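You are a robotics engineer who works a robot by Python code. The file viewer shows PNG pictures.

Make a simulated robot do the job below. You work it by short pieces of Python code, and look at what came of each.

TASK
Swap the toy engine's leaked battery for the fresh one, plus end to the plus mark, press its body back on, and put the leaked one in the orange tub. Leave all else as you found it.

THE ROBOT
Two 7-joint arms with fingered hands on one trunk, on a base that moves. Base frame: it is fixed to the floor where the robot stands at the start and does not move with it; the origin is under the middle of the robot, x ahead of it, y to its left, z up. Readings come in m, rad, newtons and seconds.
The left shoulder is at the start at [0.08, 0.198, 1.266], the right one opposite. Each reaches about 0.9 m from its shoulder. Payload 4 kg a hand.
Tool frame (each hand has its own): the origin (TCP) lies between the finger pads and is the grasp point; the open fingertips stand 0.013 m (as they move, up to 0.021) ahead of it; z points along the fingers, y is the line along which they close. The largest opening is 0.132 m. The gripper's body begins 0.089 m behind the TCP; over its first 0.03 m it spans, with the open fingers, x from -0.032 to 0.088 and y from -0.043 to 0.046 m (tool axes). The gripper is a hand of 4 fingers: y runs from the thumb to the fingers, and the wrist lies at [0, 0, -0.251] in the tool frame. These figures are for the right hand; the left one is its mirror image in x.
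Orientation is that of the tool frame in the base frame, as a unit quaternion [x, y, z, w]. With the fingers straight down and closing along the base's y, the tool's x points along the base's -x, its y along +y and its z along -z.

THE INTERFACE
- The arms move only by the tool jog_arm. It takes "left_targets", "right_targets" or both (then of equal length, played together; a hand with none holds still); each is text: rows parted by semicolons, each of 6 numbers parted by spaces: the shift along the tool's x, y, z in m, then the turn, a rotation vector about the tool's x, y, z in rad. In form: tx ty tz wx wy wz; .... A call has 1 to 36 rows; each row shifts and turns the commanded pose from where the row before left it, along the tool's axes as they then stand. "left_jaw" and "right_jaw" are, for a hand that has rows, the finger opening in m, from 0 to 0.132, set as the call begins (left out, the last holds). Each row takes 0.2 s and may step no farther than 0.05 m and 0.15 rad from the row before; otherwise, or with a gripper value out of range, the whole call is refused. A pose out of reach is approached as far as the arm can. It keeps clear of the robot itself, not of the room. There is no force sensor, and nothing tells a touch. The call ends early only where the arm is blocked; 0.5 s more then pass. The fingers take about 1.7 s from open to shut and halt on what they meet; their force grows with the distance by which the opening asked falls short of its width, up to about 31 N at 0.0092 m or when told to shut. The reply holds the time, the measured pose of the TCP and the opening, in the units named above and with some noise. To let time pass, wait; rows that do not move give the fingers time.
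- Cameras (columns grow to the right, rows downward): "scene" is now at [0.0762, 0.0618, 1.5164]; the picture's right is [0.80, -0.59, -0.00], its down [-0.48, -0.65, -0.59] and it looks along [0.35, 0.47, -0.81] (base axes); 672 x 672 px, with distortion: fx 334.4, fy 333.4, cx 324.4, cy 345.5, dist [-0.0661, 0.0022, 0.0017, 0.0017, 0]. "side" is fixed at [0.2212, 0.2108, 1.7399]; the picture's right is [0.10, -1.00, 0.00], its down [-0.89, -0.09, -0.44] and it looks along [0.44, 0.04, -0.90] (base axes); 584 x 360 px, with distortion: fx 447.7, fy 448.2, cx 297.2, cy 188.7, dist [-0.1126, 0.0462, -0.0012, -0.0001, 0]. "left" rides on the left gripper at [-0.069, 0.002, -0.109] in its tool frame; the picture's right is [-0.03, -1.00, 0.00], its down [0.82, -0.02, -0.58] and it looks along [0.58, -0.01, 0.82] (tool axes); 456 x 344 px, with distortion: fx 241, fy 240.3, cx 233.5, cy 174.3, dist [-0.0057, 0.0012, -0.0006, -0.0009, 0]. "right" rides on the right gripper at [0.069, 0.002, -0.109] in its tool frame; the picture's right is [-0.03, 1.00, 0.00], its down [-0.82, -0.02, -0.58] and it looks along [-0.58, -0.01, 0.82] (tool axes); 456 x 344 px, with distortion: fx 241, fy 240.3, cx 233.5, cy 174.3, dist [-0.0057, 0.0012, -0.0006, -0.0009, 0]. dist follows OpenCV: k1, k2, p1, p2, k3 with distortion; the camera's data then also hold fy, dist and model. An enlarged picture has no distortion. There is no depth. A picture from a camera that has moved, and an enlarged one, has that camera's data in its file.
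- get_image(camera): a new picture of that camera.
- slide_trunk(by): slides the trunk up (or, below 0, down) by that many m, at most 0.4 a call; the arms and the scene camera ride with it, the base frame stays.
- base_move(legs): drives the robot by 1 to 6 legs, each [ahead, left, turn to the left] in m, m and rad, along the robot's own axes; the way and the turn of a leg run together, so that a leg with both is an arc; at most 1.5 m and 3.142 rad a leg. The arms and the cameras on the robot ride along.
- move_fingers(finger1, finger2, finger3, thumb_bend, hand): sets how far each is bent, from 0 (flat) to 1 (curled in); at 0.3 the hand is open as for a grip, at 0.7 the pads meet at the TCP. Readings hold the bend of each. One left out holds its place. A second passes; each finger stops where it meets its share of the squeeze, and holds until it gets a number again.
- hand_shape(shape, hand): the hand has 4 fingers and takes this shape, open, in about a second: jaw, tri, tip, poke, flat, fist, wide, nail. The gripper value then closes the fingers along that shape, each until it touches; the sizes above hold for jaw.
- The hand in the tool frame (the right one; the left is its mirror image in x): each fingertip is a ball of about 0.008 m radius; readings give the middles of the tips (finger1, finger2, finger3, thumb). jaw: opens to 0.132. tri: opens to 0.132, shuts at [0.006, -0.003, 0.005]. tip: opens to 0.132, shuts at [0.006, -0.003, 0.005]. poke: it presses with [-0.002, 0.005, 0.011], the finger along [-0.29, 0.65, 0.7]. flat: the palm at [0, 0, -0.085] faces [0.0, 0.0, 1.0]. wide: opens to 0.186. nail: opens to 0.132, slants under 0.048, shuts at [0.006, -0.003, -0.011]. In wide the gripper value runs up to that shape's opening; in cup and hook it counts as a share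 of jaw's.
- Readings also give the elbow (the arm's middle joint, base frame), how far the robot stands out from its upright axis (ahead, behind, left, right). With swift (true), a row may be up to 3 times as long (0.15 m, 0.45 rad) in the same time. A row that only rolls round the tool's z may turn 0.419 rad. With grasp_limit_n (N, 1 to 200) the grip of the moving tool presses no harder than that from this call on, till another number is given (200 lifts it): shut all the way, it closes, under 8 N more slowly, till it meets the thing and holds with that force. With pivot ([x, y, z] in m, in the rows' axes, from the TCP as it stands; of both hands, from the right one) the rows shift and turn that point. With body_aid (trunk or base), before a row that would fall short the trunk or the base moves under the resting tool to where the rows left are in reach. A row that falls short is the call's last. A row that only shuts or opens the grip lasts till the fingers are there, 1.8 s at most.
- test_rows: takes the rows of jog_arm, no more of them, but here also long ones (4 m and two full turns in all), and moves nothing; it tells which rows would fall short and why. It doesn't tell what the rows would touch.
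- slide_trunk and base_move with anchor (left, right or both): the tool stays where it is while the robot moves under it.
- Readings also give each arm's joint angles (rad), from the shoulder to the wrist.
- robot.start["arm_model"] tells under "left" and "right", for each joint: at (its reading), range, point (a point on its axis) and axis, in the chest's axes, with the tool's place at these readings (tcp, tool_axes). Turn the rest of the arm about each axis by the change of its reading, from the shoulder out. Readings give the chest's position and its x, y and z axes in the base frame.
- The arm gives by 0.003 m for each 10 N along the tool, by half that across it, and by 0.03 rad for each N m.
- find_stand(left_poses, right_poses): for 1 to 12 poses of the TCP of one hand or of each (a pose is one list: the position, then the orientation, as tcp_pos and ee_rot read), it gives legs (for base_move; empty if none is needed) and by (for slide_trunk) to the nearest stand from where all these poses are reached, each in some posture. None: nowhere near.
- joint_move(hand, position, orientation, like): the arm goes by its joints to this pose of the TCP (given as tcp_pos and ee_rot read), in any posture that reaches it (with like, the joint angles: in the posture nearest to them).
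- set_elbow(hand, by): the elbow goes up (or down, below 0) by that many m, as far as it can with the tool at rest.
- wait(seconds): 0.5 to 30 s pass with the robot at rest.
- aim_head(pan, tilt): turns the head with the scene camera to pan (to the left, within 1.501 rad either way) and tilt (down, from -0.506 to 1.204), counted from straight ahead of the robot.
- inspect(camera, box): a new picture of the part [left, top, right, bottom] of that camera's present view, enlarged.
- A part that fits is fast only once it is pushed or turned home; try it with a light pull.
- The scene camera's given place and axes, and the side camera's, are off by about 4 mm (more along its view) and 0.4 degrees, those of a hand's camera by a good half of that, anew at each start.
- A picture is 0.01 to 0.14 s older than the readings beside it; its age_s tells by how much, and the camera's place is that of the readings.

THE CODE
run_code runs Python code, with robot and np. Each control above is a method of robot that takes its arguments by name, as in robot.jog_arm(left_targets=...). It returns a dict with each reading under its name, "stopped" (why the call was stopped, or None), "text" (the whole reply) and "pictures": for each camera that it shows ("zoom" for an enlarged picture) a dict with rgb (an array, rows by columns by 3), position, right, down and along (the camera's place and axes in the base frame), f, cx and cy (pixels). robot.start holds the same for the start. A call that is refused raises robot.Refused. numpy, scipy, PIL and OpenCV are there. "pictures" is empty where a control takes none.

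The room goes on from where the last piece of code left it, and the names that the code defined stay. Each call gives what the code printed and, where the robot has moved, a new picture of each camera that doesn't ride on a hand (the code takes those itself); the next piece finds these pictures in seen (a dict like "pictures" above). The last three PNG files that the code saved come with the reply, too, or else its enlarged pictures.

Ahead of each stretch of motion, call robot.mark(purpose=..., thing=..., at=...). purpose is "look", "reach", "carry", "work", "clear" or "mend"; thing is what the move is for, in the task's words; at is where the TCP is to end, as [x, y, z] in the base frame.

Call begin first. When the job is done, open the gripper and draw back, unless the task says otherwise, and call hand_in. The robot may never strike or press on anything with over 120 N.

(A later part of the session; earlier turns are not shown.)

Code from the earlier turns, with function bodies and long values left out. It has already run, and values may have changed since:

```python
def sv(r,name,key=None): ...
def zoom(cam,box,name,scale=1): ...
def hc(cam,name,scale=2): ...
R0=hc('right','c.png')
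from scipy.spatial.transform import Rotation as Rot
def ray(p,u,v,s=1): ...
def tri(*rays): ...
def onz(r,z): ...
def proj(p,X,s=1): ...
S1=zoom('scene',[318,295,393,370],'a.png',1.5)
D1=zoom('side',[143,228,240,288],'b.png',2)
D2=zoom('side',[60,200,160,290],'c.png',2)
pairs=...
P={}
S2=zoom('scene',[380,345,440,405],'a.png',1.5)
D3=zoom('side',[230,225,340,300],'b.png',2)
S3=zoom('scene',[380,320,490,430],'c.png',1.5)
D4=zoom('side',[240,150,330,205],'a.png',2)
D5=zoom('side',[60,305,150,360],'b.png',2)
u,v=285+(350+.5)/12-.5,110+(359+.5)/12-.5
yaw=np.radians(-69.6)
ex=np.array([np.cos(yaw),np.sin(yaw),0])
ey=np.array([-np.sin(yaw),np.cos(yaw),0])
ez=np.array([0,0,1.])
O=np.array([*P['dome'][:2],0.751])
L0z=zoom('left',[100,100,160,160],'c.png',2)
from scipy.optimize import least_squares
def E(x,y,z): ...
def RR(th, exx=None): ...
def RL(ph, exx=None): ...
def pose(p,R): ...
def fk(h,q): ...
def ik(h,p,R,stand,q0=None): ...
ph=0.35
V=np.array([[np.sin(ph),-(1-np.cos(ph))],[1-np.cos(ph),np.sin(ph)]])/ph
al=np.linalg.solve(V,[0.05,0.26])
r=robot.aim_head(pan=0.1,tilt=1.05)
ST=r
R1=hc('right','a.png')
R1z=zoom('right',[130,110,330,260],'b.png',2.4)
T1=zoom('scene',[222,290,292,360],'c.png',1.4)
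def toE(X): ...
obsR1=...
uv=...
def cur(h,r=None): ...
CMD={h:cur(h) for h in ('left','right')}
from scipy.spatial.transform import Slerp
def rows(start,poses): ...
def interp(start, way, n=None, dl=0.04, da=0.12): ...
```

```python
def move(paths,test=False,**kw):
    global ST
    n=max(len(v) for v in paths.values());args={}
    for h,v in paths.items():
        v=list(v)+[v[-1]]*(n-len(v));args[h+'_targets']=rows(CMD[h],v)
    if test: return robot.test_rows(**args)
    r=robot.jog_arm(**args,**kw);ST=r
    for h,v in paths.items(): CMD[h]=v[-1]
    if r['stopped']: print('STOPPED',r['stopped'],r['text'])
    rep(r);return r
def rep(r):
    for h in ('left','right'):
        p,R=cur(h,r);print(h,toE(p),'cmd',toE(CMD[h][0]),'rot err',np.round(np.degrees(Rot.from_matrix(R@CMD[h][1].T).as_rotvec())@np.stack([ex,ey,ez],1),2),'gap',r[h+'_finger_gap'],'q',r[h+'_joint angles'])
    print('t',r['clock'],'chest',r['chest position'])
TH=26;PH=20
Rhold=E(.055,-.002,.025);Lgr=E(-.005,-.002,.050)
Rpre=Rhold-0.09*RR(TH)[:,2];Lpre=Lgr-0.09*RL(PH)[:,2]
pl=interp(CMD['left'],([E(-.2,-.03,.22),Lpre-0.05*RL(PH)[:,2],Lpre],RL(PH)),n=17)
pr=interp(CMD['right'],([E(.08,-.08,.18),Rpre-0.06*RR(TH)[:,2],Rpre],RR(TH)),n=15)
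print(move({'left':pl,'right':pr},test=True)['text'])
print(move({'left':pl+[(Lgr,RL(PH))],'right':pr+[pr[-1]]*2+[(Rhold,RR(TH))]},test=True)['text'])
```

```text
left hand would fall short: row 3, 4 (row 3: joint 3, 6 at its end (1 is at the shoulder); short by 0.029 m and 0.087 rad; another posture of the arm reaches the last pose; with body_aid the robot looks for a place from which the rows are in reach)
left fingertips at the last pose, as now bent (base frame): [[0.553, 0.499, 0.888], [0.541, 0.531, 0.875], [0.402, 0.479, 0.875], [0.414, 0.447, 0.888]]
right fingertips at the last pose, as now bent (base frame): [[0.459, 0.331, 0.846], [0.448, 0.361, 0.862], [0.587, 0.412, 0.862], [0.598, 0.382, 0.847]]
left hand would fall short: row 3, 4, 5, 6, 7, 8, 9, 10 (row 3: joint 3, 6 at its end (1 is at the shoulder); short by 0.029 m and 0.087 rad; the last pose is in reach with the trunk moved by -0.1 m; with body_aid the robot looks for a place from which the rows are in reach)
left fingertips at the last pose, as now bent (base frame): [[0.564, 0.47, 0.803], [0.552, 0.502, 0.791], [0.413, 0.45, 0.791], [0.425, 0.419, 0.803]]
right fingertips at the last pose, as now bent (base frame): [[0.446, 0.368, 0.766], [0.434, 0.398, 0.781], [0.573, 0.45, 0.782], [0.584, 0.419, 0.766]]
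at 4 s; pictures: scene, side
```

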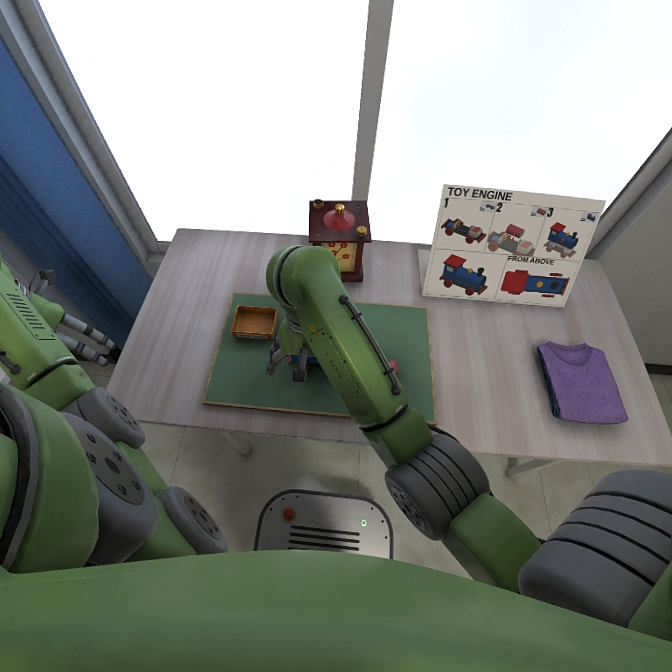

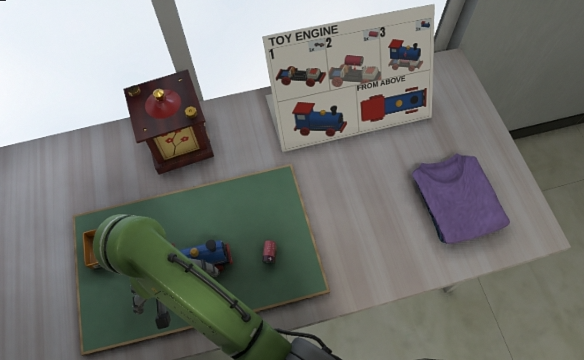

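```python
pl=interp(CMD['left'],([E(-.40,-.05,.135),E(-.15,-.002,.15),Lpre],RL(PH)),n=17)
print([toE(p) for p,_ in pl])
print(move({'left':pl,'right':pr},test=True)['text'])
print(move({'left':pl+[pl[-1],(Lgr,RL(PH))],'right':pr+[pr[-1]]*2+[(Rhold,RR(TH))]},test=True)['text'])
```

```text
[array([-472.9, -111.6,  194.3]), array([-449.9,  -98.2,  183.6]), array([-425.2,  -86.1,  174.9]), array([-399.5,  -75.1,  168. ]), array([-373. ,  -65.2,  162.4]), array([-346.1,  -56.1,  157.9]), array([-318.7,  -47.8,  154.2]), array([-291.1,  -40.3,  151.3]), array([-263.2,  -33.4,  148.9]), array([-235.1,  -27.1,  147. ]), array([-207. ,  -21.4,  145.4]), array([-178.6,  -16.3,  144. ]), array([-150.2,  -11.8,  142.6]), array([-121.7,   -8. ,  141.3]), array([-93.1,  -5. , 139.7]), array([-64.4,  -2.8, 137.6]), array([-35.8,  -2. , 134.6])]
every row is in reach
left fingertips at the last pose, as now bent (base frame): [[0.553, 0.499, 0.887], [0.541, 0.531, 0.875], [0.402, 0.479, 0.875], [0.414, 0.447, 0.887]]
right fingertips at the last pose, as now bent (base frame): [[0.459, 0.331, 0.846], [0.448, 0.361, 0.862], [0.587, 0.412, 0.862], [0.598, 0.382, 0.847]]
every row is in reach
left fingertips at the last pose, as now bent (base frame): [[0.564, 0.47, 0.803], [0.552, 0.502, 0.791], [0.413, 0.45, 0.791], [0.425, 0.419, 0.803]]
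right fingertips at the last pose, as now bent (base frame): [[0.446, 0.368, 0.766], [0.434, 0.398, 0.781], [0.573, 0.45, 0.782], [0.584, 0.419, 0.766]]
at 4 s; pictures: scene, side
```

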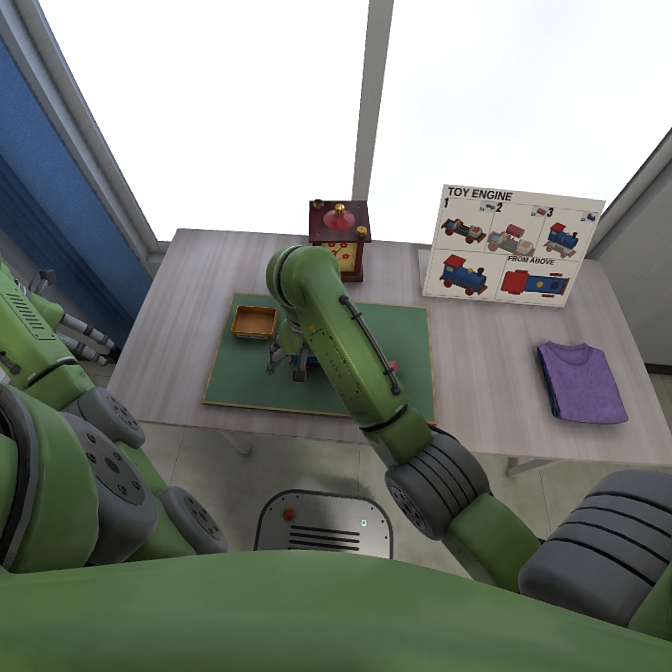

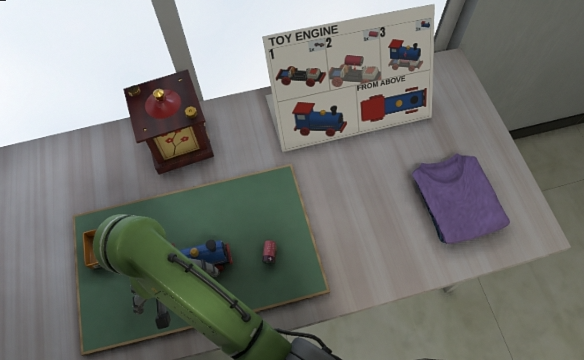

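```python
robot.mark(purpose='reach',thing="toy engine's body and chassis",at=[float(v) for v in Lgr])
r=move({'left':pl,'right':pr},left_jaw=0.07,right_jaw=0.085)
print(r['left_fingertips'],r['right_fingertips'])
L2=hc('left','a.png');R2=hc('right','b.png')
```

```text
left [-35.1  -2.4 134.4] cmd [-35.8  -2.  134.6] rot err [0.25 0.26 0.07] gap 0.0699 q [-0.105, -0.239, 1.082, 1.182, 2.482, 2.56, 2.37]
right [ 96.1  -3.8 108.5] cmd [ 94.5  -2.  105.9] rot err [-0.    0.24 -0.32] gap 0.0826 q [-0.07, -0.342, 1.229, 0.974, 2.798, 2.258, -0.623]
t 8.7 chest [0.0539, 0.2596, 1.269]
[[-0.0175, 0.0427, 0.005], [0.0184, 0.042, 0.0043], [0.0182, -0.0421, 0.0052], [-0.0175, -0.0431, 0.0055]] [[0.0181, 0.0502, 0.0053], [-0.0179, 0.0504, 0.0051], [-0.0188, -0.0498, 0.005], [0.0182, -0.0503, 0.0051]]
at 9 s; pictures: scene, side, a.png, b.png
```

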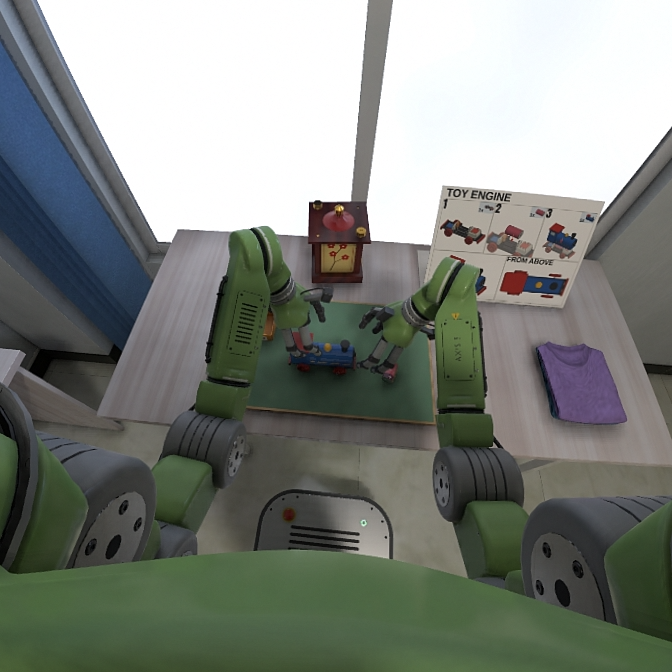

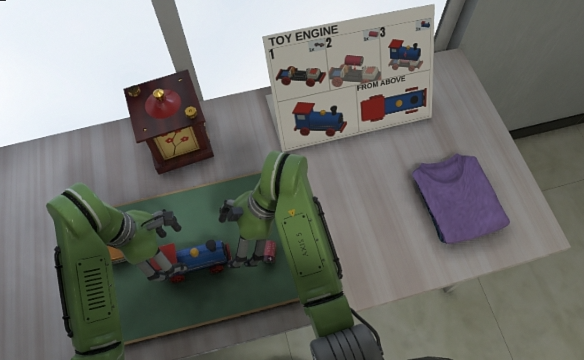

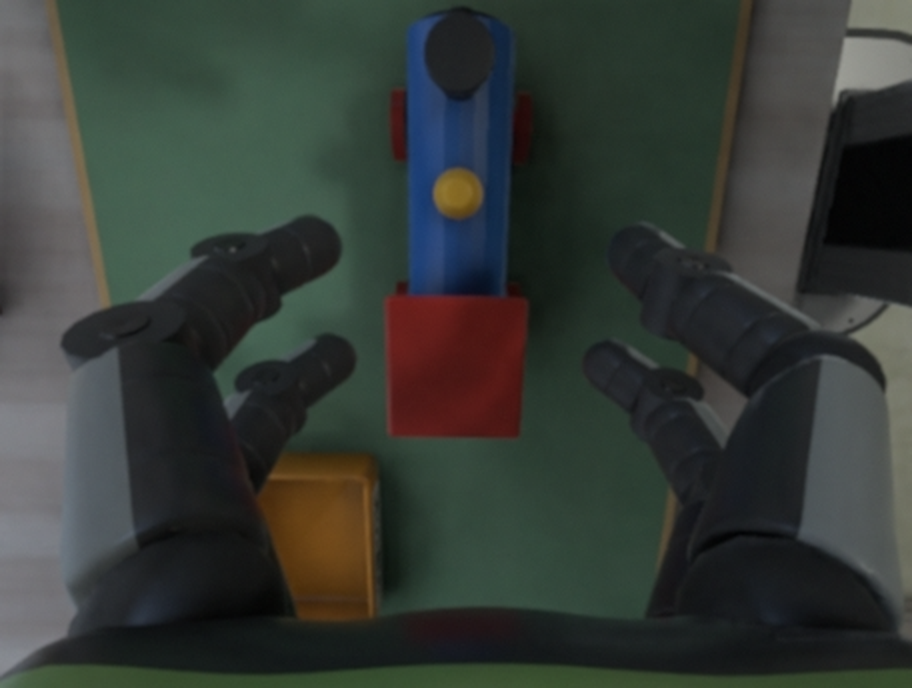

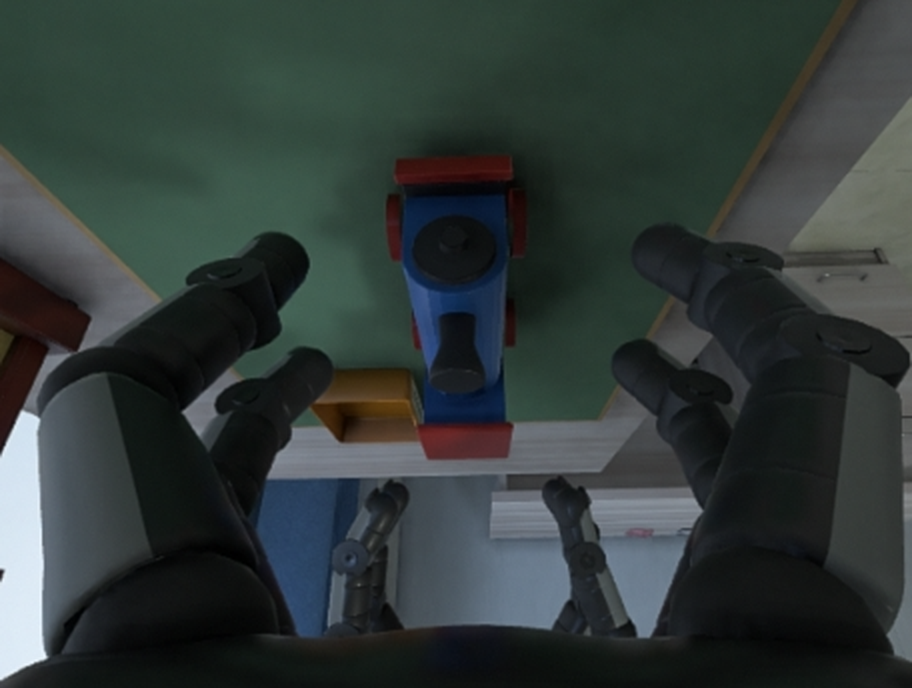

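```python
L2z=zoom('left',[120,0,340,230],'a.png',3)
R2z=zoom('right',[140,65,320,245],'b.png',3)
S4=zoom('scene',[280,320,400,390],'c.png',1.6)
ST2=ST
```

```text
at 9 s; pictures: a.png, b.png, c.png
```

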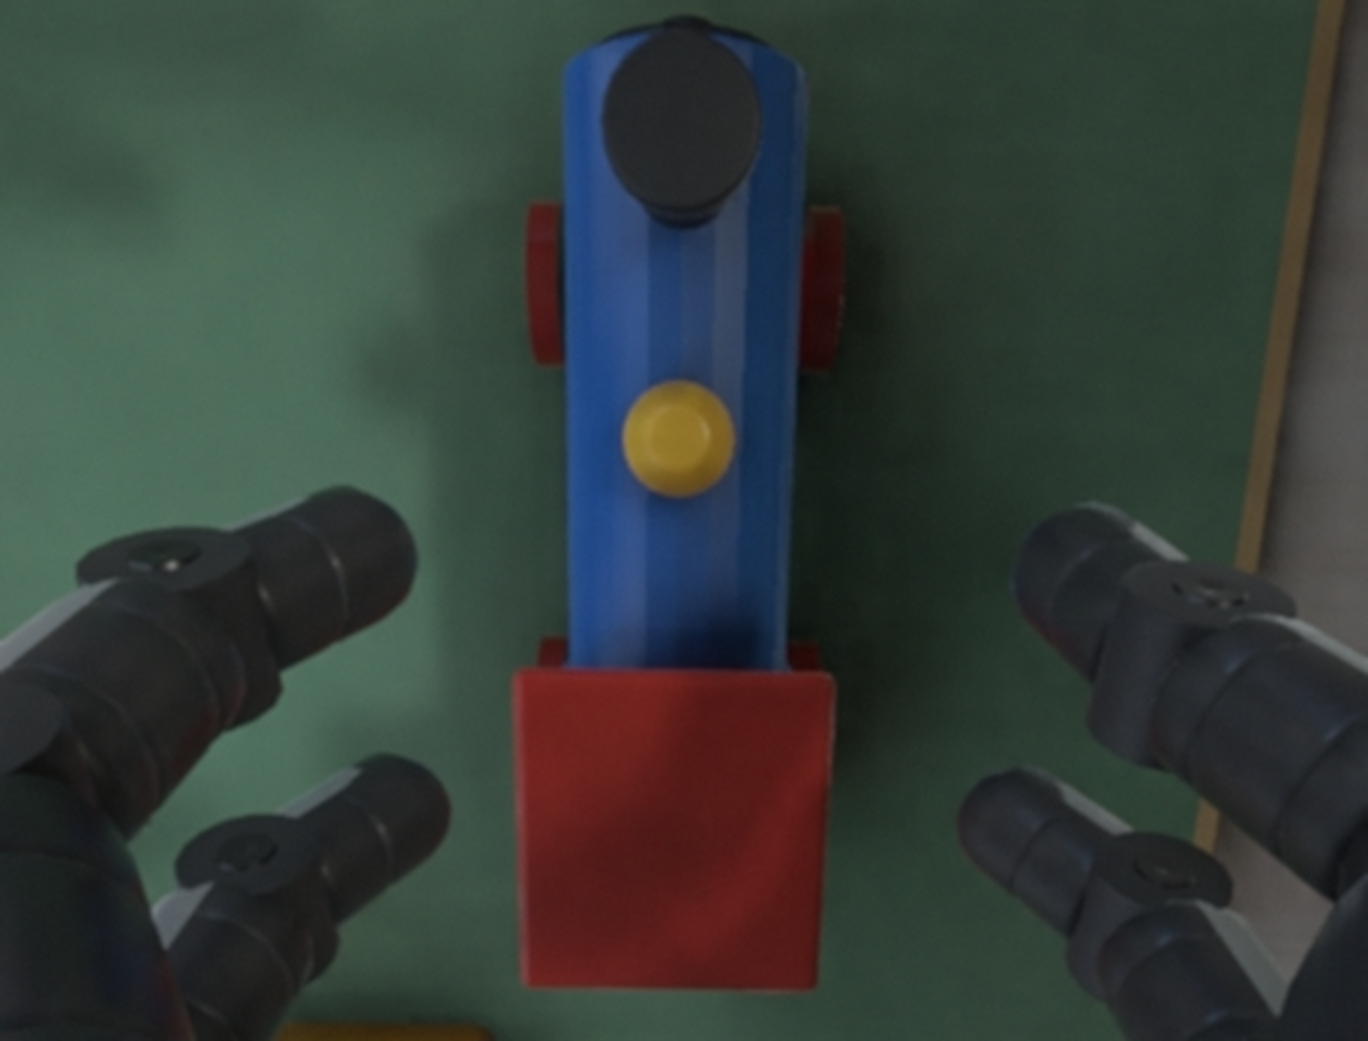

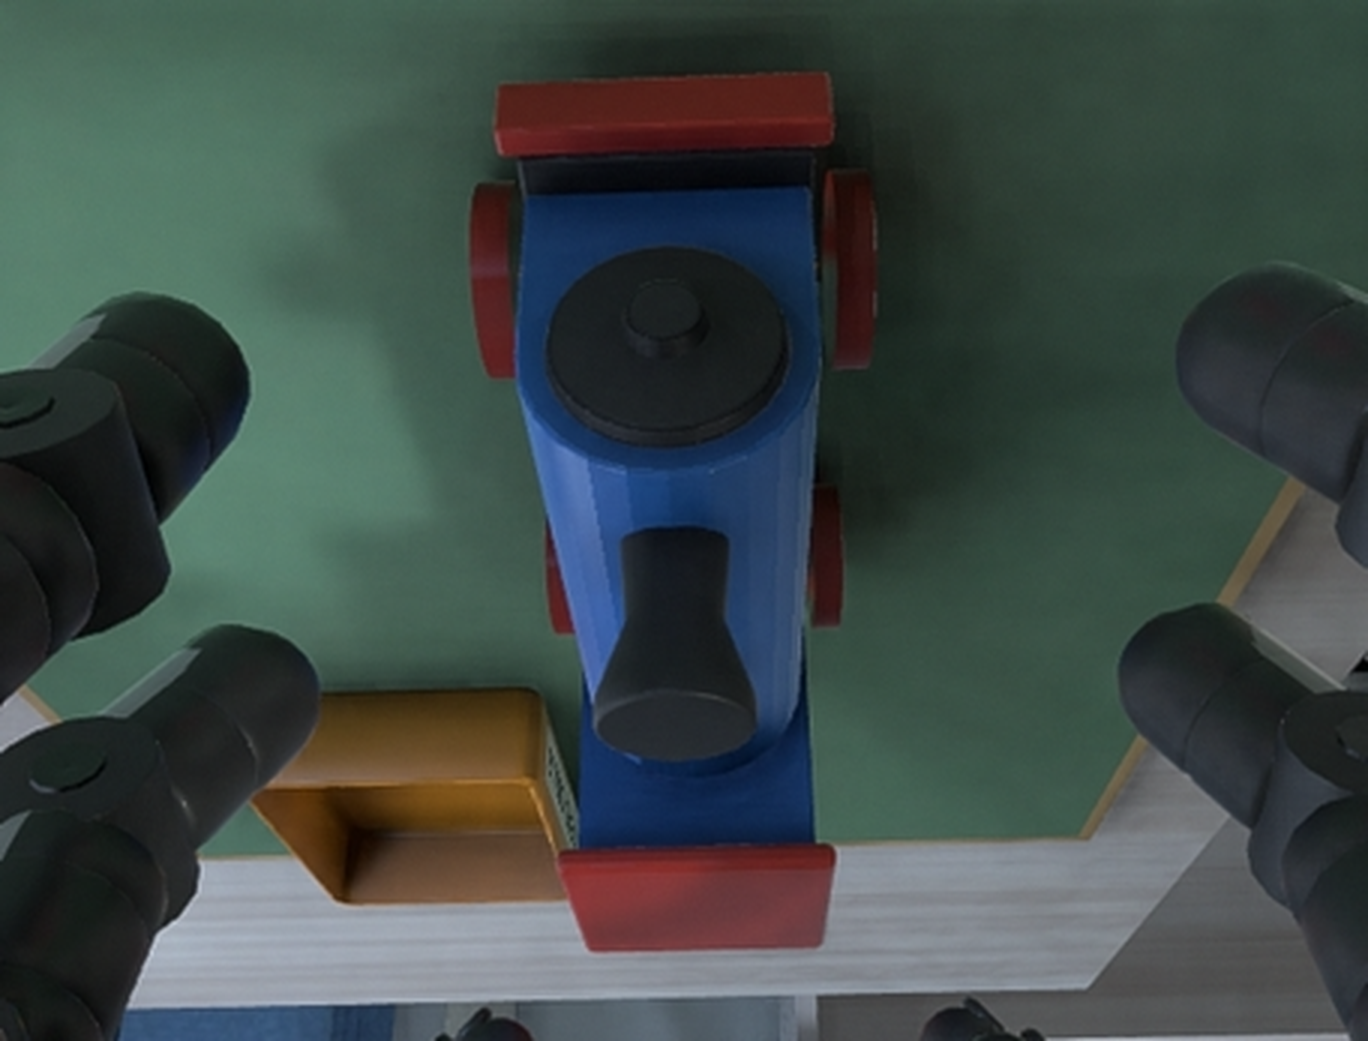

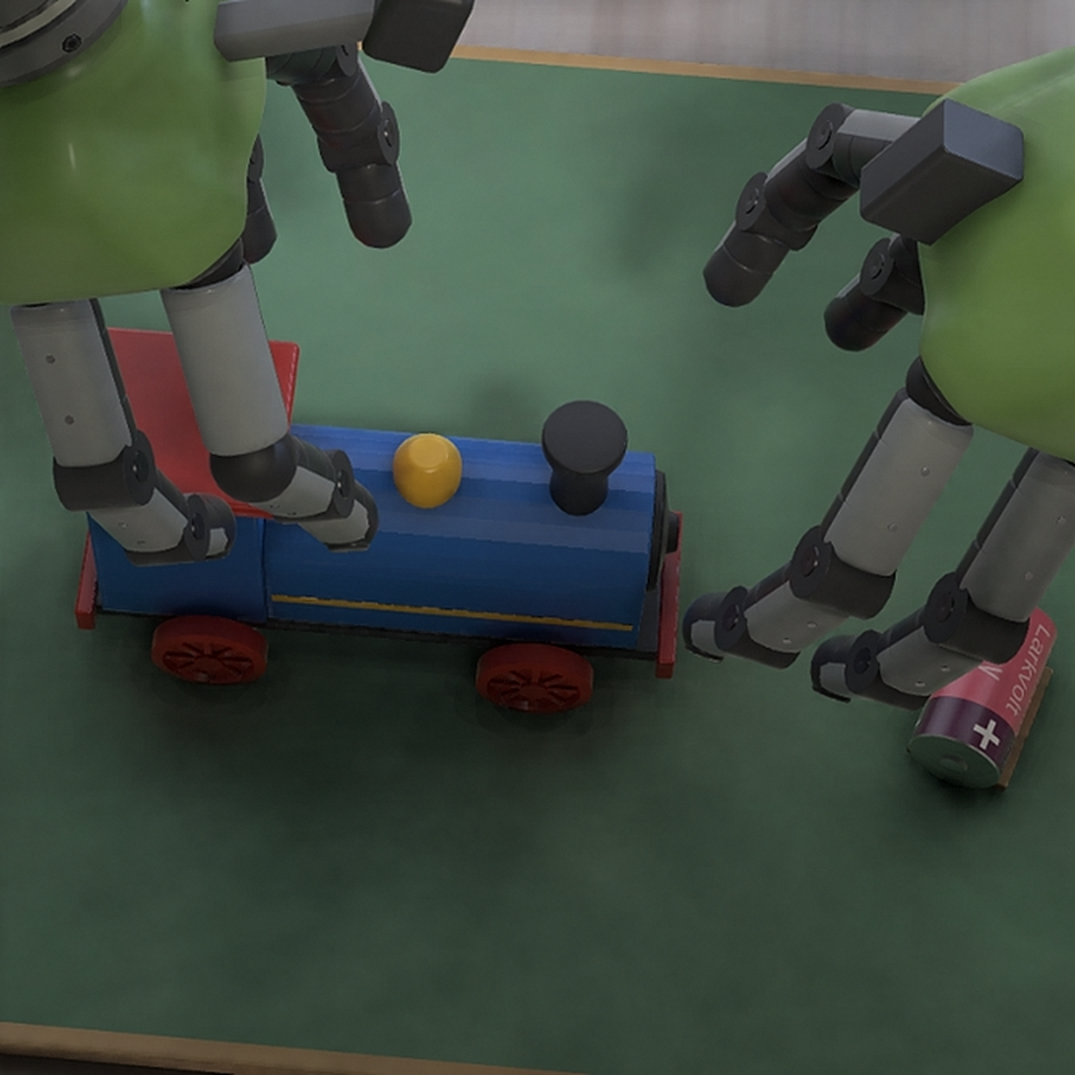

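```python
S5=zoom('scene',[290,240,470,400],'a.png',1.6)
print(toE(L2['position']),toE(R2['position']),proj(S5,[L2['position'],R2['position']],1.6))
D7=zoom('side',[130,160,310,290],'b.png',2)
print(proj(D7,[L2['position'],R2['position']],2))
```

```text
[ -7.5  -2.7 261.2] [205.6  -6.5 176.4] [[209.9811 427.4264]
 [815.5419 631.3343]]
[[305.2847 339.9633]
 [955.8264 296.1853]]
at 9 s; pictures: a.png, b.png
```

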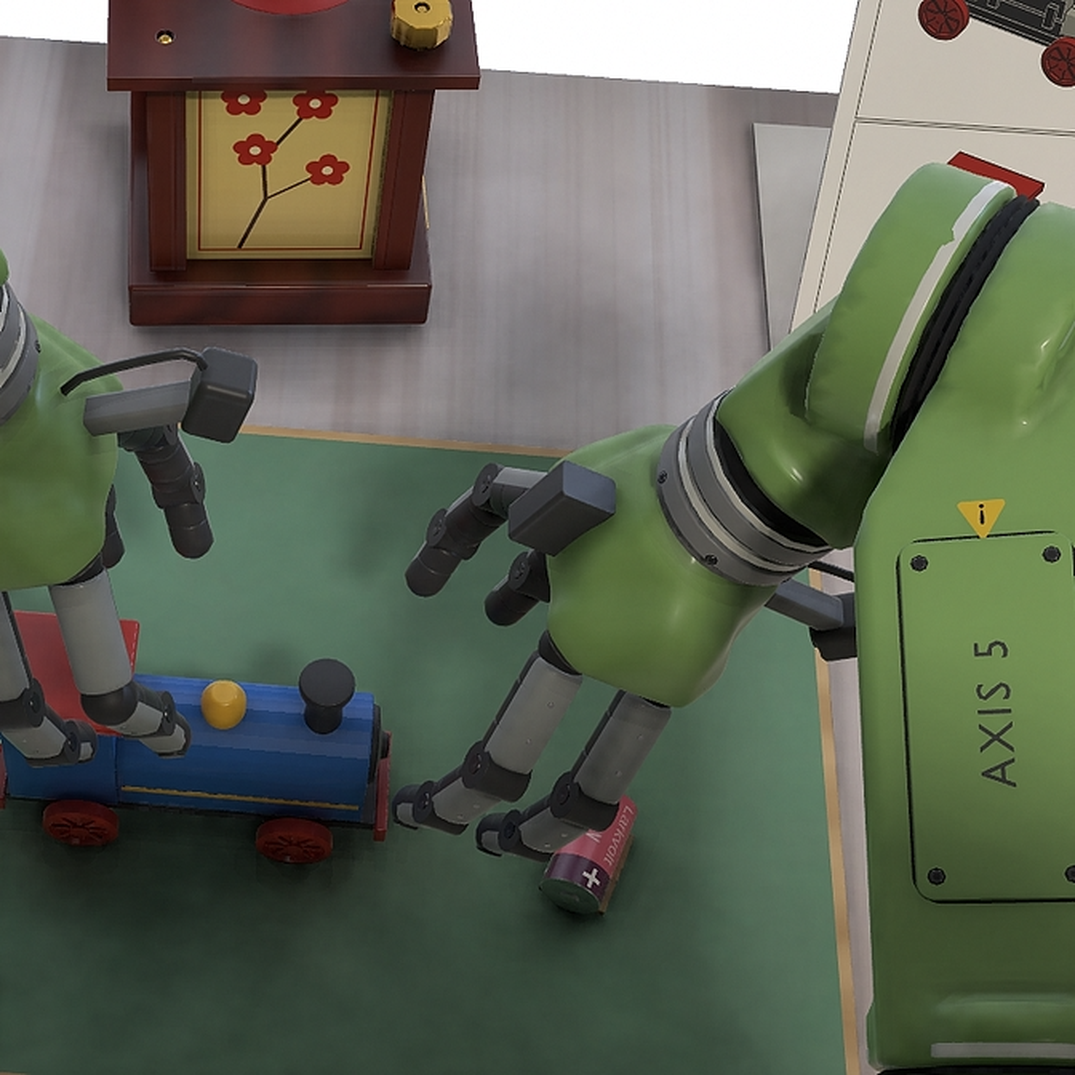

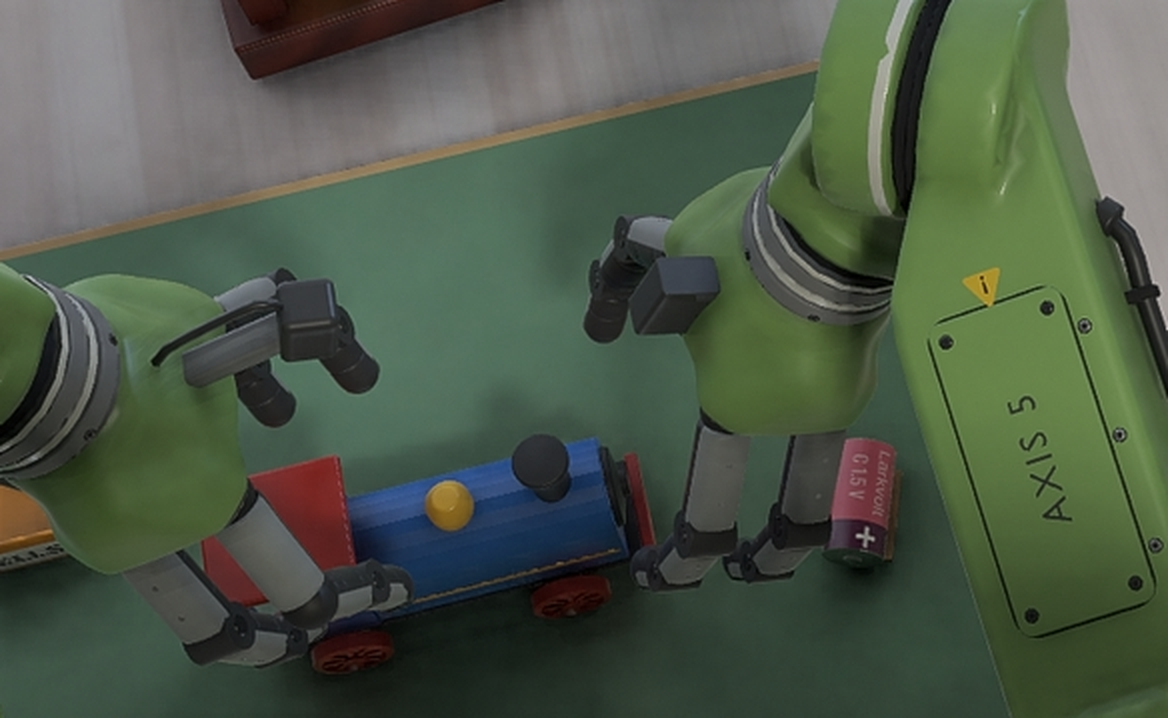

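```python
pR,RRm=cur('right',ST2);pL,RLm=cur('left',ST2)
for a,b in [((565,460),(661,258)),((563,491),(662,293)),((508,537),(635,333)),((615,480),(714,257)),((553,555),(685,335))]:
    X,e=tri(ray(S5,*a,1.6),ray(D7,*b,2));print(toE(X),RRm.T@(X-pR),e)
for a,b in [((205,347),(281,281)),((257,363),(332,280)),((235,442),(336,356))]:
    X,e=tri(ray(S5,*a,1.6),ray(D7,*b,2));print('Lcam',toE(X),RLm.T@(X-pL),e)
tl=[pL+RLm@np.array(t) for t in ST2['left_fingertips']];tr=[pR+RRm@np.array(t) for t in ST2['right_fingertips']]
print('Ltips in L',proj(L2z,tl,3));print('Rtips in R',proj(R2z,tr,3));print('L in R',proj(R2z,tl,3));print('in S4',proj(S4,tl+tr,1.6))
for k in ['roof far rear','roof far front','roof near front','dome','chim','buf near top front','buf far top front','boiler bot front']: print(k,proj(L2z,P[k],3),proj(R2z,P[k],3),proj(S4,P[k],1.6))
```

```text
[107.3   1.6 251.5] [-0.0531 -0.0054 -0.1332] [0.0012 0.0012]
[105.8 -12.7 254.8] [-0.0559  0.0089 -0.1355] [0.0006 0.0006]
[ 92.6 -11.2 224.9] [-0.0545  0.0075 -0.1029] [0.0008 0.0008]
[124.4   0.6 244.4] [-0.0347 -0.0045 -0.1344] [0.001 0.001]
[108.4 -14.  220.2] [-0.0383  0.0102 -0.1057] [0.0012 0.0012]
Lcam [ -8.9   8.7 285.4] [-0.0757  0.0117 -0.1333] [0.0015 0.0015]
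Lcam [  7.1   5.1 284.4] [-0.0903  0.0081 -0.1269] [0.0009 0.0009]
Lcam [  1.9 -13.6 268.3] [-0.0801 -0.0107 -0.1136] [0.0007 0.0007]
Ltips in L [[ 310.498   566.9159]
 [ 364.0156  823.6581]
 [ 997.3847  829.421 ]
 [1062.1053  581.0622]]
Rtips in R [[1264.4556  332.5696]
 [1193.4976  662.8106]
 [ 224.937   688.6843]
 [ 126.4636  357.6968]]
L in R [[ 438.8425 1089.7376]
 [ 484.3734 1058.9516]
 [ 949.7138 1044.1099]
 [ 991.5785 1074.9083]]
in S4 [[384.0848 214.1649]
 [251.9621 231.2467]
 [213.2967 520.7015]
 [350.2261 512.7073]
 [858.4076 661.9117]
 [734.1124 621.7073]
 [748.8446 275.5451]
 [868.5782 318.7847]]
roof far rear [[528.8725 996.9395]] [[600.7037 957.3365]] [[101.5234 334.0518]]
roof far front [[521.3955 674.5309]] [[571.9914 873.6603]] [[307.2246 351.1743]]
roof near front [[845.6355 682.2133]] [[848.8171 872.3828]] [[285.477  517.0636]]
dome [[675.6324 438.3727]] [[692.012  742.4384]] [[434.7323 456.7715]]
chim [[692.3906 105.3308]] [[695.446  737.2862]] [[592.7354 442.3474]]
buf near top front [[825.4698  64.7937]] [[864.5026 126.2328]] [[683.6189 671.2996]]
buf far top front [[575.3929  61.2199]] [[517.5302 131.9364]] [[690.6161 519.6995]]
boiler bot front [[800.5741 127.7871]] [[829.1301 192.0686]] [[644.3141 652.3611]]
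at 9 s; pictures: none, as the robot has not moved
```

```python
def corr(p,m):
    q=dict(p);B=np.stack([p['right'],p['down'],p['along']],1).astype(float)
    U,_,Vt=np.linalg.svd(B);B=U@Vt
    q['position']=np.array(p['position'])+B@m[:3];B2=B@Rot.from_rotvec(m[3:]).as_matrix()
    q['right'],q['down'],q['along']=B2.T;return q
shape0=dict(xr=-90,xf=-35.7,wr=25,hr=95.5,hd=85,xc=40,hc=102,xb=71,wb=24,hb=25,hbb=18,xbf=60,wbo=21,hk=26,xh1=-57.6,xh2=32.3,wh=32,hh=15,xs1=-39.7,xs2=58.3,hs=38.5,xw1=-76.6,xw2=-51.4,wc=22.5,hw=65.5,xcf=-41,xcr=-86,xk=68,hkn=48)
def model(s):
    return {'roof far rear':(s['xr'],s['wr'],s['hr']),'roof near rear':(s['xr'],-s['wr'],s['hr']),'roof far front':(s['xf'],s['wr'],s['hr']),'roof near front':(s['xf'],-s['wr'],s['hr']),
    'dome':(0,0,s['hd']),'chim':(s['xc'],0,s['hc']),'buf near top front':(s['xb'],-s['wb'],s['hb']),'buf far top front':(s['xb'],s['wb'],s['hb']),
    'buf near bot front':(s['xb'],-s['wb'],s['hbb']),'buf far bot front':(s['xb'],s['wb'],s['hbb']),
    'boiler bot front':(s['xbf'],-s['wbo'],s['hk']),'boiler bot front far':(s['xbf'],s['wbo'],s['hk']),'hub rear':(s['xh1'],-s['wh'],s['hh']),'hub front':(s['xh2'],-s['wh'],s['hh']),
    'stripe rear':(s['xs1'],-s['wbo'],s['hs']),'stripe front':(s['xs2'],-s['wbo'],s['hs']),'win bl':(s['xw1'],-s['wc'],s['hw']),'win br':(s['xw2'],-s['wc'],s['hw']),
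    'cab bottom front':(s['xcf'],-s['wc'],s['hk']),'cab bottom rear':(s['xcr'],-s['wc'],s['hk']),'knob':(s['xk'],0,s['hkn'])}
VW={'S1':(S1,1.5,'scene',0),'D1':(D1,2,'side',0),'R1z':(R1z,2.4,'right',1),'L2z':(L2z,3,'left',1),'R2z':(R2z,3,'right',1),'S4':(S4,1.6,'scene',1),
 'S3':(S3,1.5,'scene',0),'D3':(D3,2,'side',0),'D4':(D4,2,'side',0),'D5':(D5,2,'side',0),'D2':(D2,2,'side',0),'T1':(T1,1.4,'scene',1),'R0':(R0,1,'right',0),'L0z':(L0z,2,'left',0),'S2':(S2,1.5,'scene',0)}
OB=[]
for k,(a,b) in pairs.items(): OB+=[('S1',k,a),('D1',k,b)]
OB+=[('D1','roof near rear',(112,521))]
OB+=[('R1z',k,v) for k,v in obsR1.items()]+[('R1z','roof near rear',(921,398)),('R1z','cab bottom rear',(838,226)),('R1z','boiler bot front',(203,250)),('R1z','cab bottom front',(638,230)),('R1z','buf near top front',(158,238))]
OB+=[('L2z',k,v) for k,v in {'roof far front':(514,671),'roof near front':(835,675),'roof far rear':(524,987),'roof near rear':(816,990),'dome':(679,438),'chim':(682,119)}.items()]
OB+=[('R2z',k,v) for k,v in {'roof far front':(558,868),'roof near front':(835,862),'roof far rear':(589,951),'roof near rear':(821,947),'chim':(675,724),'buf far top front':(495,125),'buf near top front':(834,113),'buf far bot front':(499,86),'buf near bot front':(829,73),'boiler bot front':(808,187),'boiler bot front far':(525,196),'knob':(665,309)}.items()]
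OB+=[('S4',k,v) for k,v in {'roof far front':(298,344),'dome':(429,452),'chim':(584,437),'stripe rear':(272,598),'stripe front':(632,627),'hub rear':(207,657),'hub front':(536,686),'boiler bot front':(639,648),'cab bottom front':(267,621),'cab bottom rear':(103,610),'buf far top front':(683,513),'buf near top front':(674,661)}.items()]
FREE={'mNR':[.46,.167],'mFR':[.763,.282],'mNL':[.267,.677],'mFL':[.572,.793]}
OB+=[('S3','mNR',(413,973)),('D3','mNR',(984,619)),('R0','mNR',(u,v)),('S3','mFR',(810,166)),('D4','mFR',(651,210)),('D5','mNL',(309,606)),('L0z','mNL',(433,359)),('D2','mFL',(304,134)),('T1','mFL',(169,51)),('R2z','mNL',(1081,836))]
EDG=[('L2z',tl[0],'r',416),('L2z',tl[0],'t',487),('L2z',tl[3],'l',1012),('L2z',tl[3],'t',504),('L2z',tl[1],'r',451),('L2z',tl[1],'t',755),('L2z',tl[2],'l',958),('L2z',tl[2],'t',767),
('R2z',tr[3],'r',249),('R2z',tr[3],'t',293),('R2z',tr[0],'l',1176),('R2z',tr[0],'t',263),('R2z',tr[2],'r',320),('R2z',tr[2],'t',624),('R2z',tr[1],'l',1118),('R2z',tr[1],'t',604),
('S4',tl[0],'r',411),('S4',tl[0],'b',248),('S4',tr[2],'l',703),('S4',tr[2],'b',306),('S4',tr[3],'l',825),('S4',tr[3],'b',351),('S4',tr[1],'l',684),('S4',tr[0],'l',811),('S4',tl[3],'r',379),('S4',tl[2],'r',236)]
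cams=['scene','side','left','right'];sk=list(shape0)
sph=np.array([[np.cos(a)*np.cos(b),np.sin(a)*np.cos(b),np.sin(b)] for a in np.linspace(0,6.283,48,endpoint=False) for b in np.linspace(-1.5,1.5,25)])
def unpack(x):
    M={c:x[6*i:6*i+6] for i,c in enumerate(cams)};i=24
    base=x[i:i+3];i+=3;ep=x[i:i+4];i+=4;rb=x[i];i+=1
    s=dict(zip(sk,x[i:i+len(sk)]));i+=len(sk)
    F={k:x[i+2*j:i+2*j+2] for j,k in enumerate(FREE)}
    return M,base,ep,rb,s,F
def res(x,verbose=False):
    M,base,ep,rb,s,F=unpack(x);out=[]
    Rz=Rot.from_euler('z',ep[3]).as_matrix();pts={k:ep[:3]+Rz@np.array(v)/1000 for k,v in model(s).items()}
    pts.update({k:np.r_[v,ep[2]] for k,v in F.items()})
    C={n:corr(p,M[c]) for n,(p,sc,c,st) in VW.items()}
    Rb=Rot.from_euler('z',base[2]).as_matrix()
    for n,k,uv in OB:
        p,sc,c,st=VW[n];X=pts[k]
        if st==0: X=Rb@(X-O)+O+np.r_[base[:2],0]
        d=np.linalg.norm(X-p['position']);e=(proj(C[n],X,sc)[0]-uv)*d/(p['f']*sc)*1000
        out+=list(e/0.5)
        if verbose and np.abs(e).max()>0.8: print(n,k,e)
    for n,c3,side,val in EDG:
        p,sc,c,st=VW[n];uv=proj(C[n],c3+rb*sph,sc);pv={'r':uv[:,0].max(),'l':uv[:,0].min(),'t':uv[:,1].min(),'b':uv[:,1].max()}[side]
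        e=(pv-val)*np.linalg.norm(c3-p['position'])/(p['f']*sc)*1000;out.append(e/0.6)
        if verbose and abs(e)>0.8: print(n,side,val,e)
    for c in cams:
        k=1 if c in('scene','side') else .55
        out+=list(M[c][:3]/(0.003*k))+list(M[c][3:]/(0.005*k))
    out+=list(base/np.array([.002,.002,.003]))+[(rb-.008)/.0005]
    return np.array(out)
x0=np.r_[np.zeros(27),O,yaw,.008,[shape0[k] for k in sk],np.ravel(list(FREE.values()))]
sol=least_squares(res,x0,x_scale='jac',loss='soft_l1');M,base,ep,rb,SH,F=unpack(sol.x);res(sol.x,True)
for c in cams: print(c,M[c][:3]*1000,np.degrees(M[c][3:]))
print('base',base,'engine',toE(ep[:3]),np.degrees(ep[3]),'rb',rb);print({k:round(v,1) for k,v in SH.items()})
```

```text
D1 dome [0.0529 1.1385]
D1 buf near top front [-0.8301 -0.3289]
R1z roof far front [0.2359 0.9099]
R1z roof near front [0.3291 1.0121]
R1z dome [-0.1689  1.4885]
R1z hub rear [ 0.9117 -0.7606]
R2z roof far rear [ 0.2356 -0.8998]
R2z roof near rear [-0.0183 -1.0365]
S4 hub rear [0.065  1.5464]
S4 hub front [-0.8816  1.0176]
L2z r 416 -0.879134715282556
L2z l 1012 -1.7434480726961965
L2z l 958 -1.9974030738048807
R2z t 293 -0.809310762628006
R2z l 1176 -1.3574328192898866
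R2z l 1118 -1.1875337114487186
S4 l 703 0.8106864401267222
S4 l 684 0.9321277522887472
S4 r 379 -0.920445775486398
scene [ 0.7701  0.1195 -0.3823] [-0.0419  0.1383 -0.1884]
side [ 3.9591 -1.3398 -3.0307] [ 0.0842 -0.17   -0.115 ]
left [-2.1635  0.8656 -1.6454] [0.2227 0.1064 0.0336]
right [-1.0021 -2.0385 -2.4208] [-0.1497  0.1247 -0.0103]
base [ 0.0003 -0.0006 -0.002 ] engine [ 0.7  1.3 -0.3] -69.20877945298763 rb 0.00849343034005894
{'xr': np.float64(-91.0), 'xf': np.float64(-36.2), 'wr': np.float64(25.2), 'hr': np.float64(92.6), 'hd': np.float64(84.4), 'xc': np.float64(40.0), 'hc': np.float64(99.1), 'xb': np.float64(70.8), 'wb': np.float64(23.6), 'hb': np.float64(20.3), 'hbb': np.float64(12.2), 'xbf': np.float64(60.0), 'wbo': np.float64(20.9), 'hk': np.float64(22.9), 'xh1': np.float64(-57.6), 'xh2': np.float64(32.7), 'wh': np.float64(32.7), 'hh': np.float64(14.8), 'xs1': np.float64(-40.2), 'xs2': np.float64(58.1), 'hs': np.float64(34.9), 'xw1': np.float64(-77.8), 'xw2': np.float64(-52.0), 'wc': np.float64(22.6), 'hw': np.float64(61.9), 'xcf': np.float64(-41.7), 'xcr': np.float64(-87.1), 'xk': np.float64(65.9), 'hkn': np.float64(50.6)}
at 9 s; pictures: none, as the robot has not moved
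```

```python
O=ep[:3].copy()+0.0005*ey;yaw=ep[3];ex=np.array([np.cos(yaw),np.sin(yaw),0]);ey=np.array([-np.sin(yaw),np.cos(yaw),0])
MC={c:M[c].copy() for c in cams}
for i in range(4):
    r=robot.get_image(camera='left');print([k for k in r.keys()][:6] if i==0 else '',r.get('left_tcp_pos'),r.get('right_tcp_pos'),r.get('left_ee_rot'),r.get('clock'),r['pictures']['left']['position'])
```

```text
['stopped', 'text', 'taken', 'pictures'] None None None None [0.4877 0.4655 1.0122]
 None None None None [0.4877 0.4655 1.0122]
 None None None None [0.4877 0.4655 1.0122]
 None None None None [0.4877 0.4655 1.0122]
at 9 s; pictures: none, as the robot has not moved
```

```python
CMD={h:cur(h,ST2) for h in ('left','right')}
TH=24;PH=20
Rhold=E(.0541,0,.0234);Lgr=E(-.005,0,.045)
pl=interp(CMD['left'],([Lgr-0.05*RL(PH)[:,2],Lgr],RL(PH)),n=5)
pr=interp(CMD['right'],([Rhold-0.05*RR(TH)[:,2],Rhold],RR(TH)),n=5)
robot.mark(purpose='reach',thing="toy engine's body and chassis",at=[float(v) for v in Lgr])
r=move({'left':pl,'right':pr})
L3=hc('left','a.png');R3=hc('right','b.png');S7=zoom('scene',[280,320,400,390],'c.png',1.6)
```

```text
left [-4.9 -1.4 45.4] cmd [-5.  0. 45.] rot err [-0.16 -0.25  0.03] gap 0.0699 q [-0.176, -0.243, 1.005, 1.025, 2.765, 2.119, 2.665]
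right [53.   2.4 22.2] cmd [54.1  0.  23.4] rot err [-0.05 -0.08  0.21] gap 0.0826 q [-0.187, -0.152, 0.833, 1.058, 2.876, 2.03, -0.452]
t 10.2 chest [0.0544, 0.261, 1.2623]
at 10 s; pictures: scene, side, a.png, b.png, c.png
```

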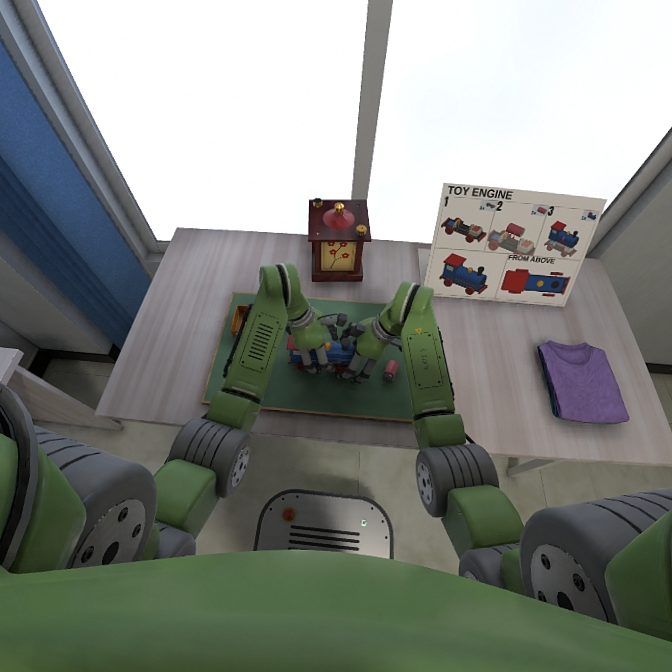

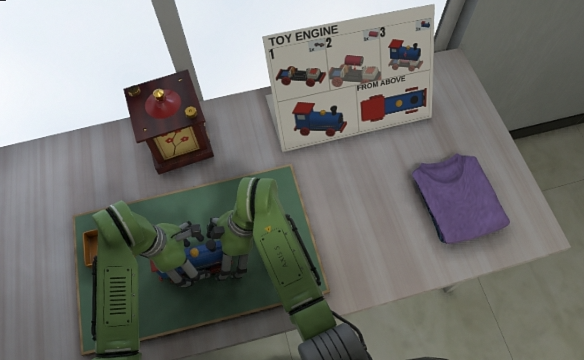

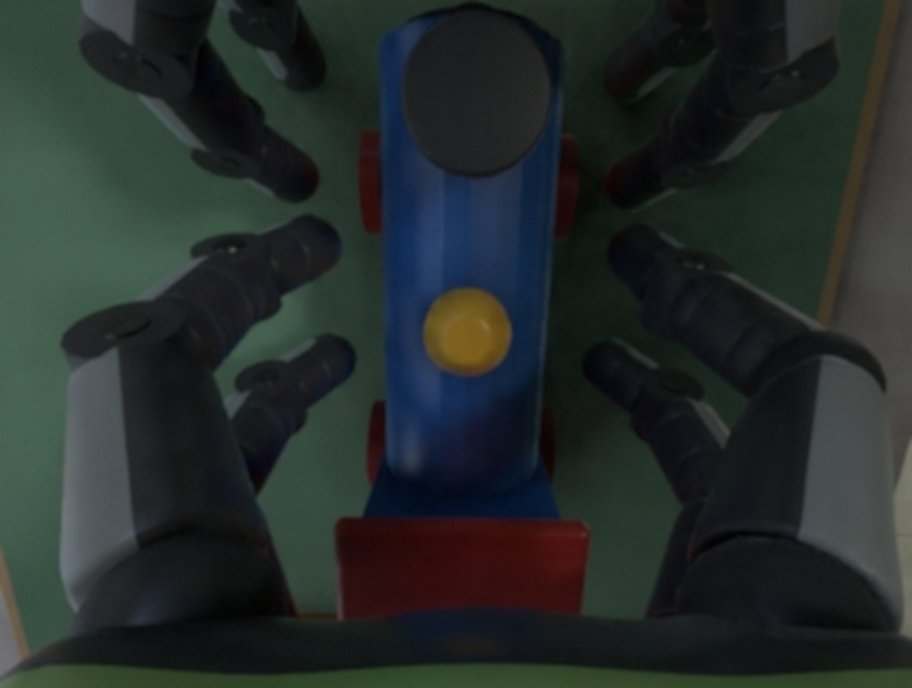

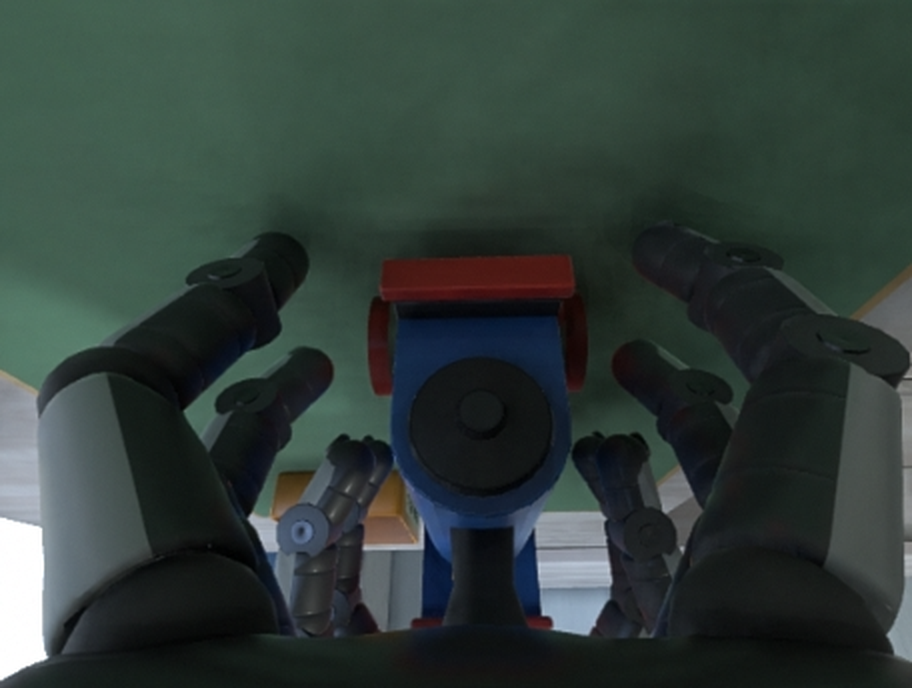

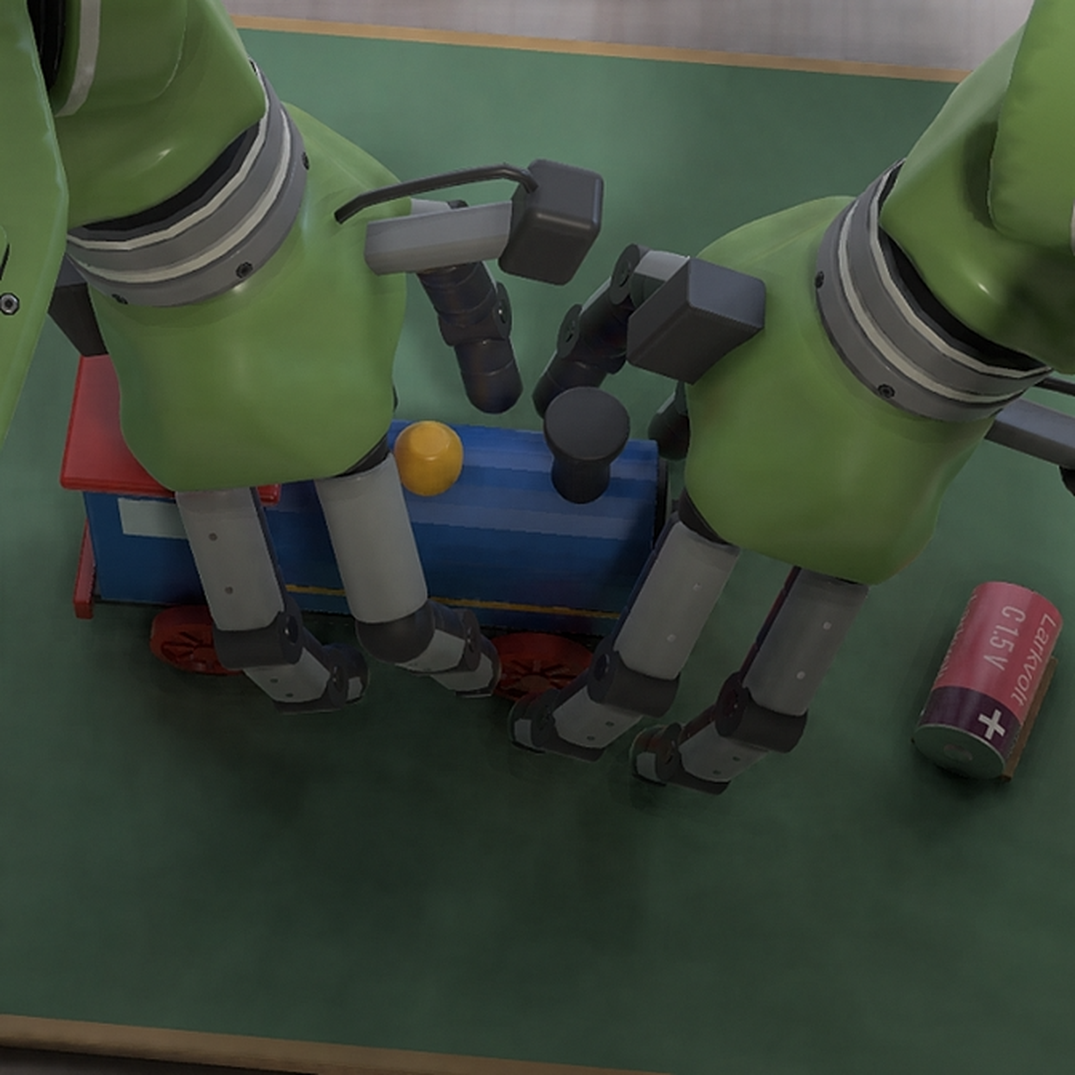

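```python
robot.mark(purpose='reach',thing="toy engine's body and chassis",at=[float(v) for v in Lgr])
r=move({'left':[(CMD['left'][0]+0.0016*ey,CMD['left'][1])],'right':[(CMD['right'][0]-0.002*ey+0.001*ex+0.001*ez,CMD['right'][1])]})
r=move({'left':[CMD['left']],'right':[CMD['right']]},left_jaw=0.0,right_jaw=0.0)
print(r['left_fingertips'],r['right_fingertips'],r['left_bend'],r['right_bend'])
ST3=r
L4=hc('left','a.png');R4=hc('right','b.png');S8=zoom('scene',[280,320,400,390],'c.png',1.6)
```

```text
left [-4.1 -0.9 45.7] cmd [-5.   1.6 45. ] rot err [-0.18 -0.42 -0.04] gap 0.0699 q [-0.175, -0.234, 1.0, 1.019, 2.766, 2.115, 2.665]
right [54.7  1.  22.3] cmd [55.1 -2.  24.4] rot err [ 0.04 -0.01  0.19] gap 0.0826 q [-0.183, -0.164, 0.838, 1.066, 2.875, 2.035, -0.456]
t 10.7 chest [0.0543, 0.2608, 1.2623]
left [-6.5 -0.5 46.1] cmd [-5.   1.6 45. ] rot err [-0.22 -0.59  0.04] gap 0.0358 q [-0.168, -0.234, 1.002, 1.019, 2.772, 2.119, 2.656]
right [57.8  0.9 20.6] cmd [55.1 -2.  24.4] rot err [-0.07  0.35  0.15] gap 0.0367 q [-0.175, -0.166, 0.834, 1.066, 2.885, 2.028, -0.461]
t 13.2 chest [0.054, 0.2607, 1.2622]
[[-0.0176, 0.0263, 0.0053], [0.0173, 0.0268, 0.0049], [0.0182, -0.0236, 0.0051], [-0.0185, -0.0233, 0.0053]] [[0.0184, 0.0002, -0.0049], [-0.0184, 0.0342, 0.004], [-0.0174, -0.0364, 0.0039], [0.0187, -0.0088, -0.0016]] [0.59, 0.59, 0.6, 0.59] [0.76, 0.54, 0.53, 0.63]
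at 13 s; pictures: scene, side, a.png, b.png, c.png
```

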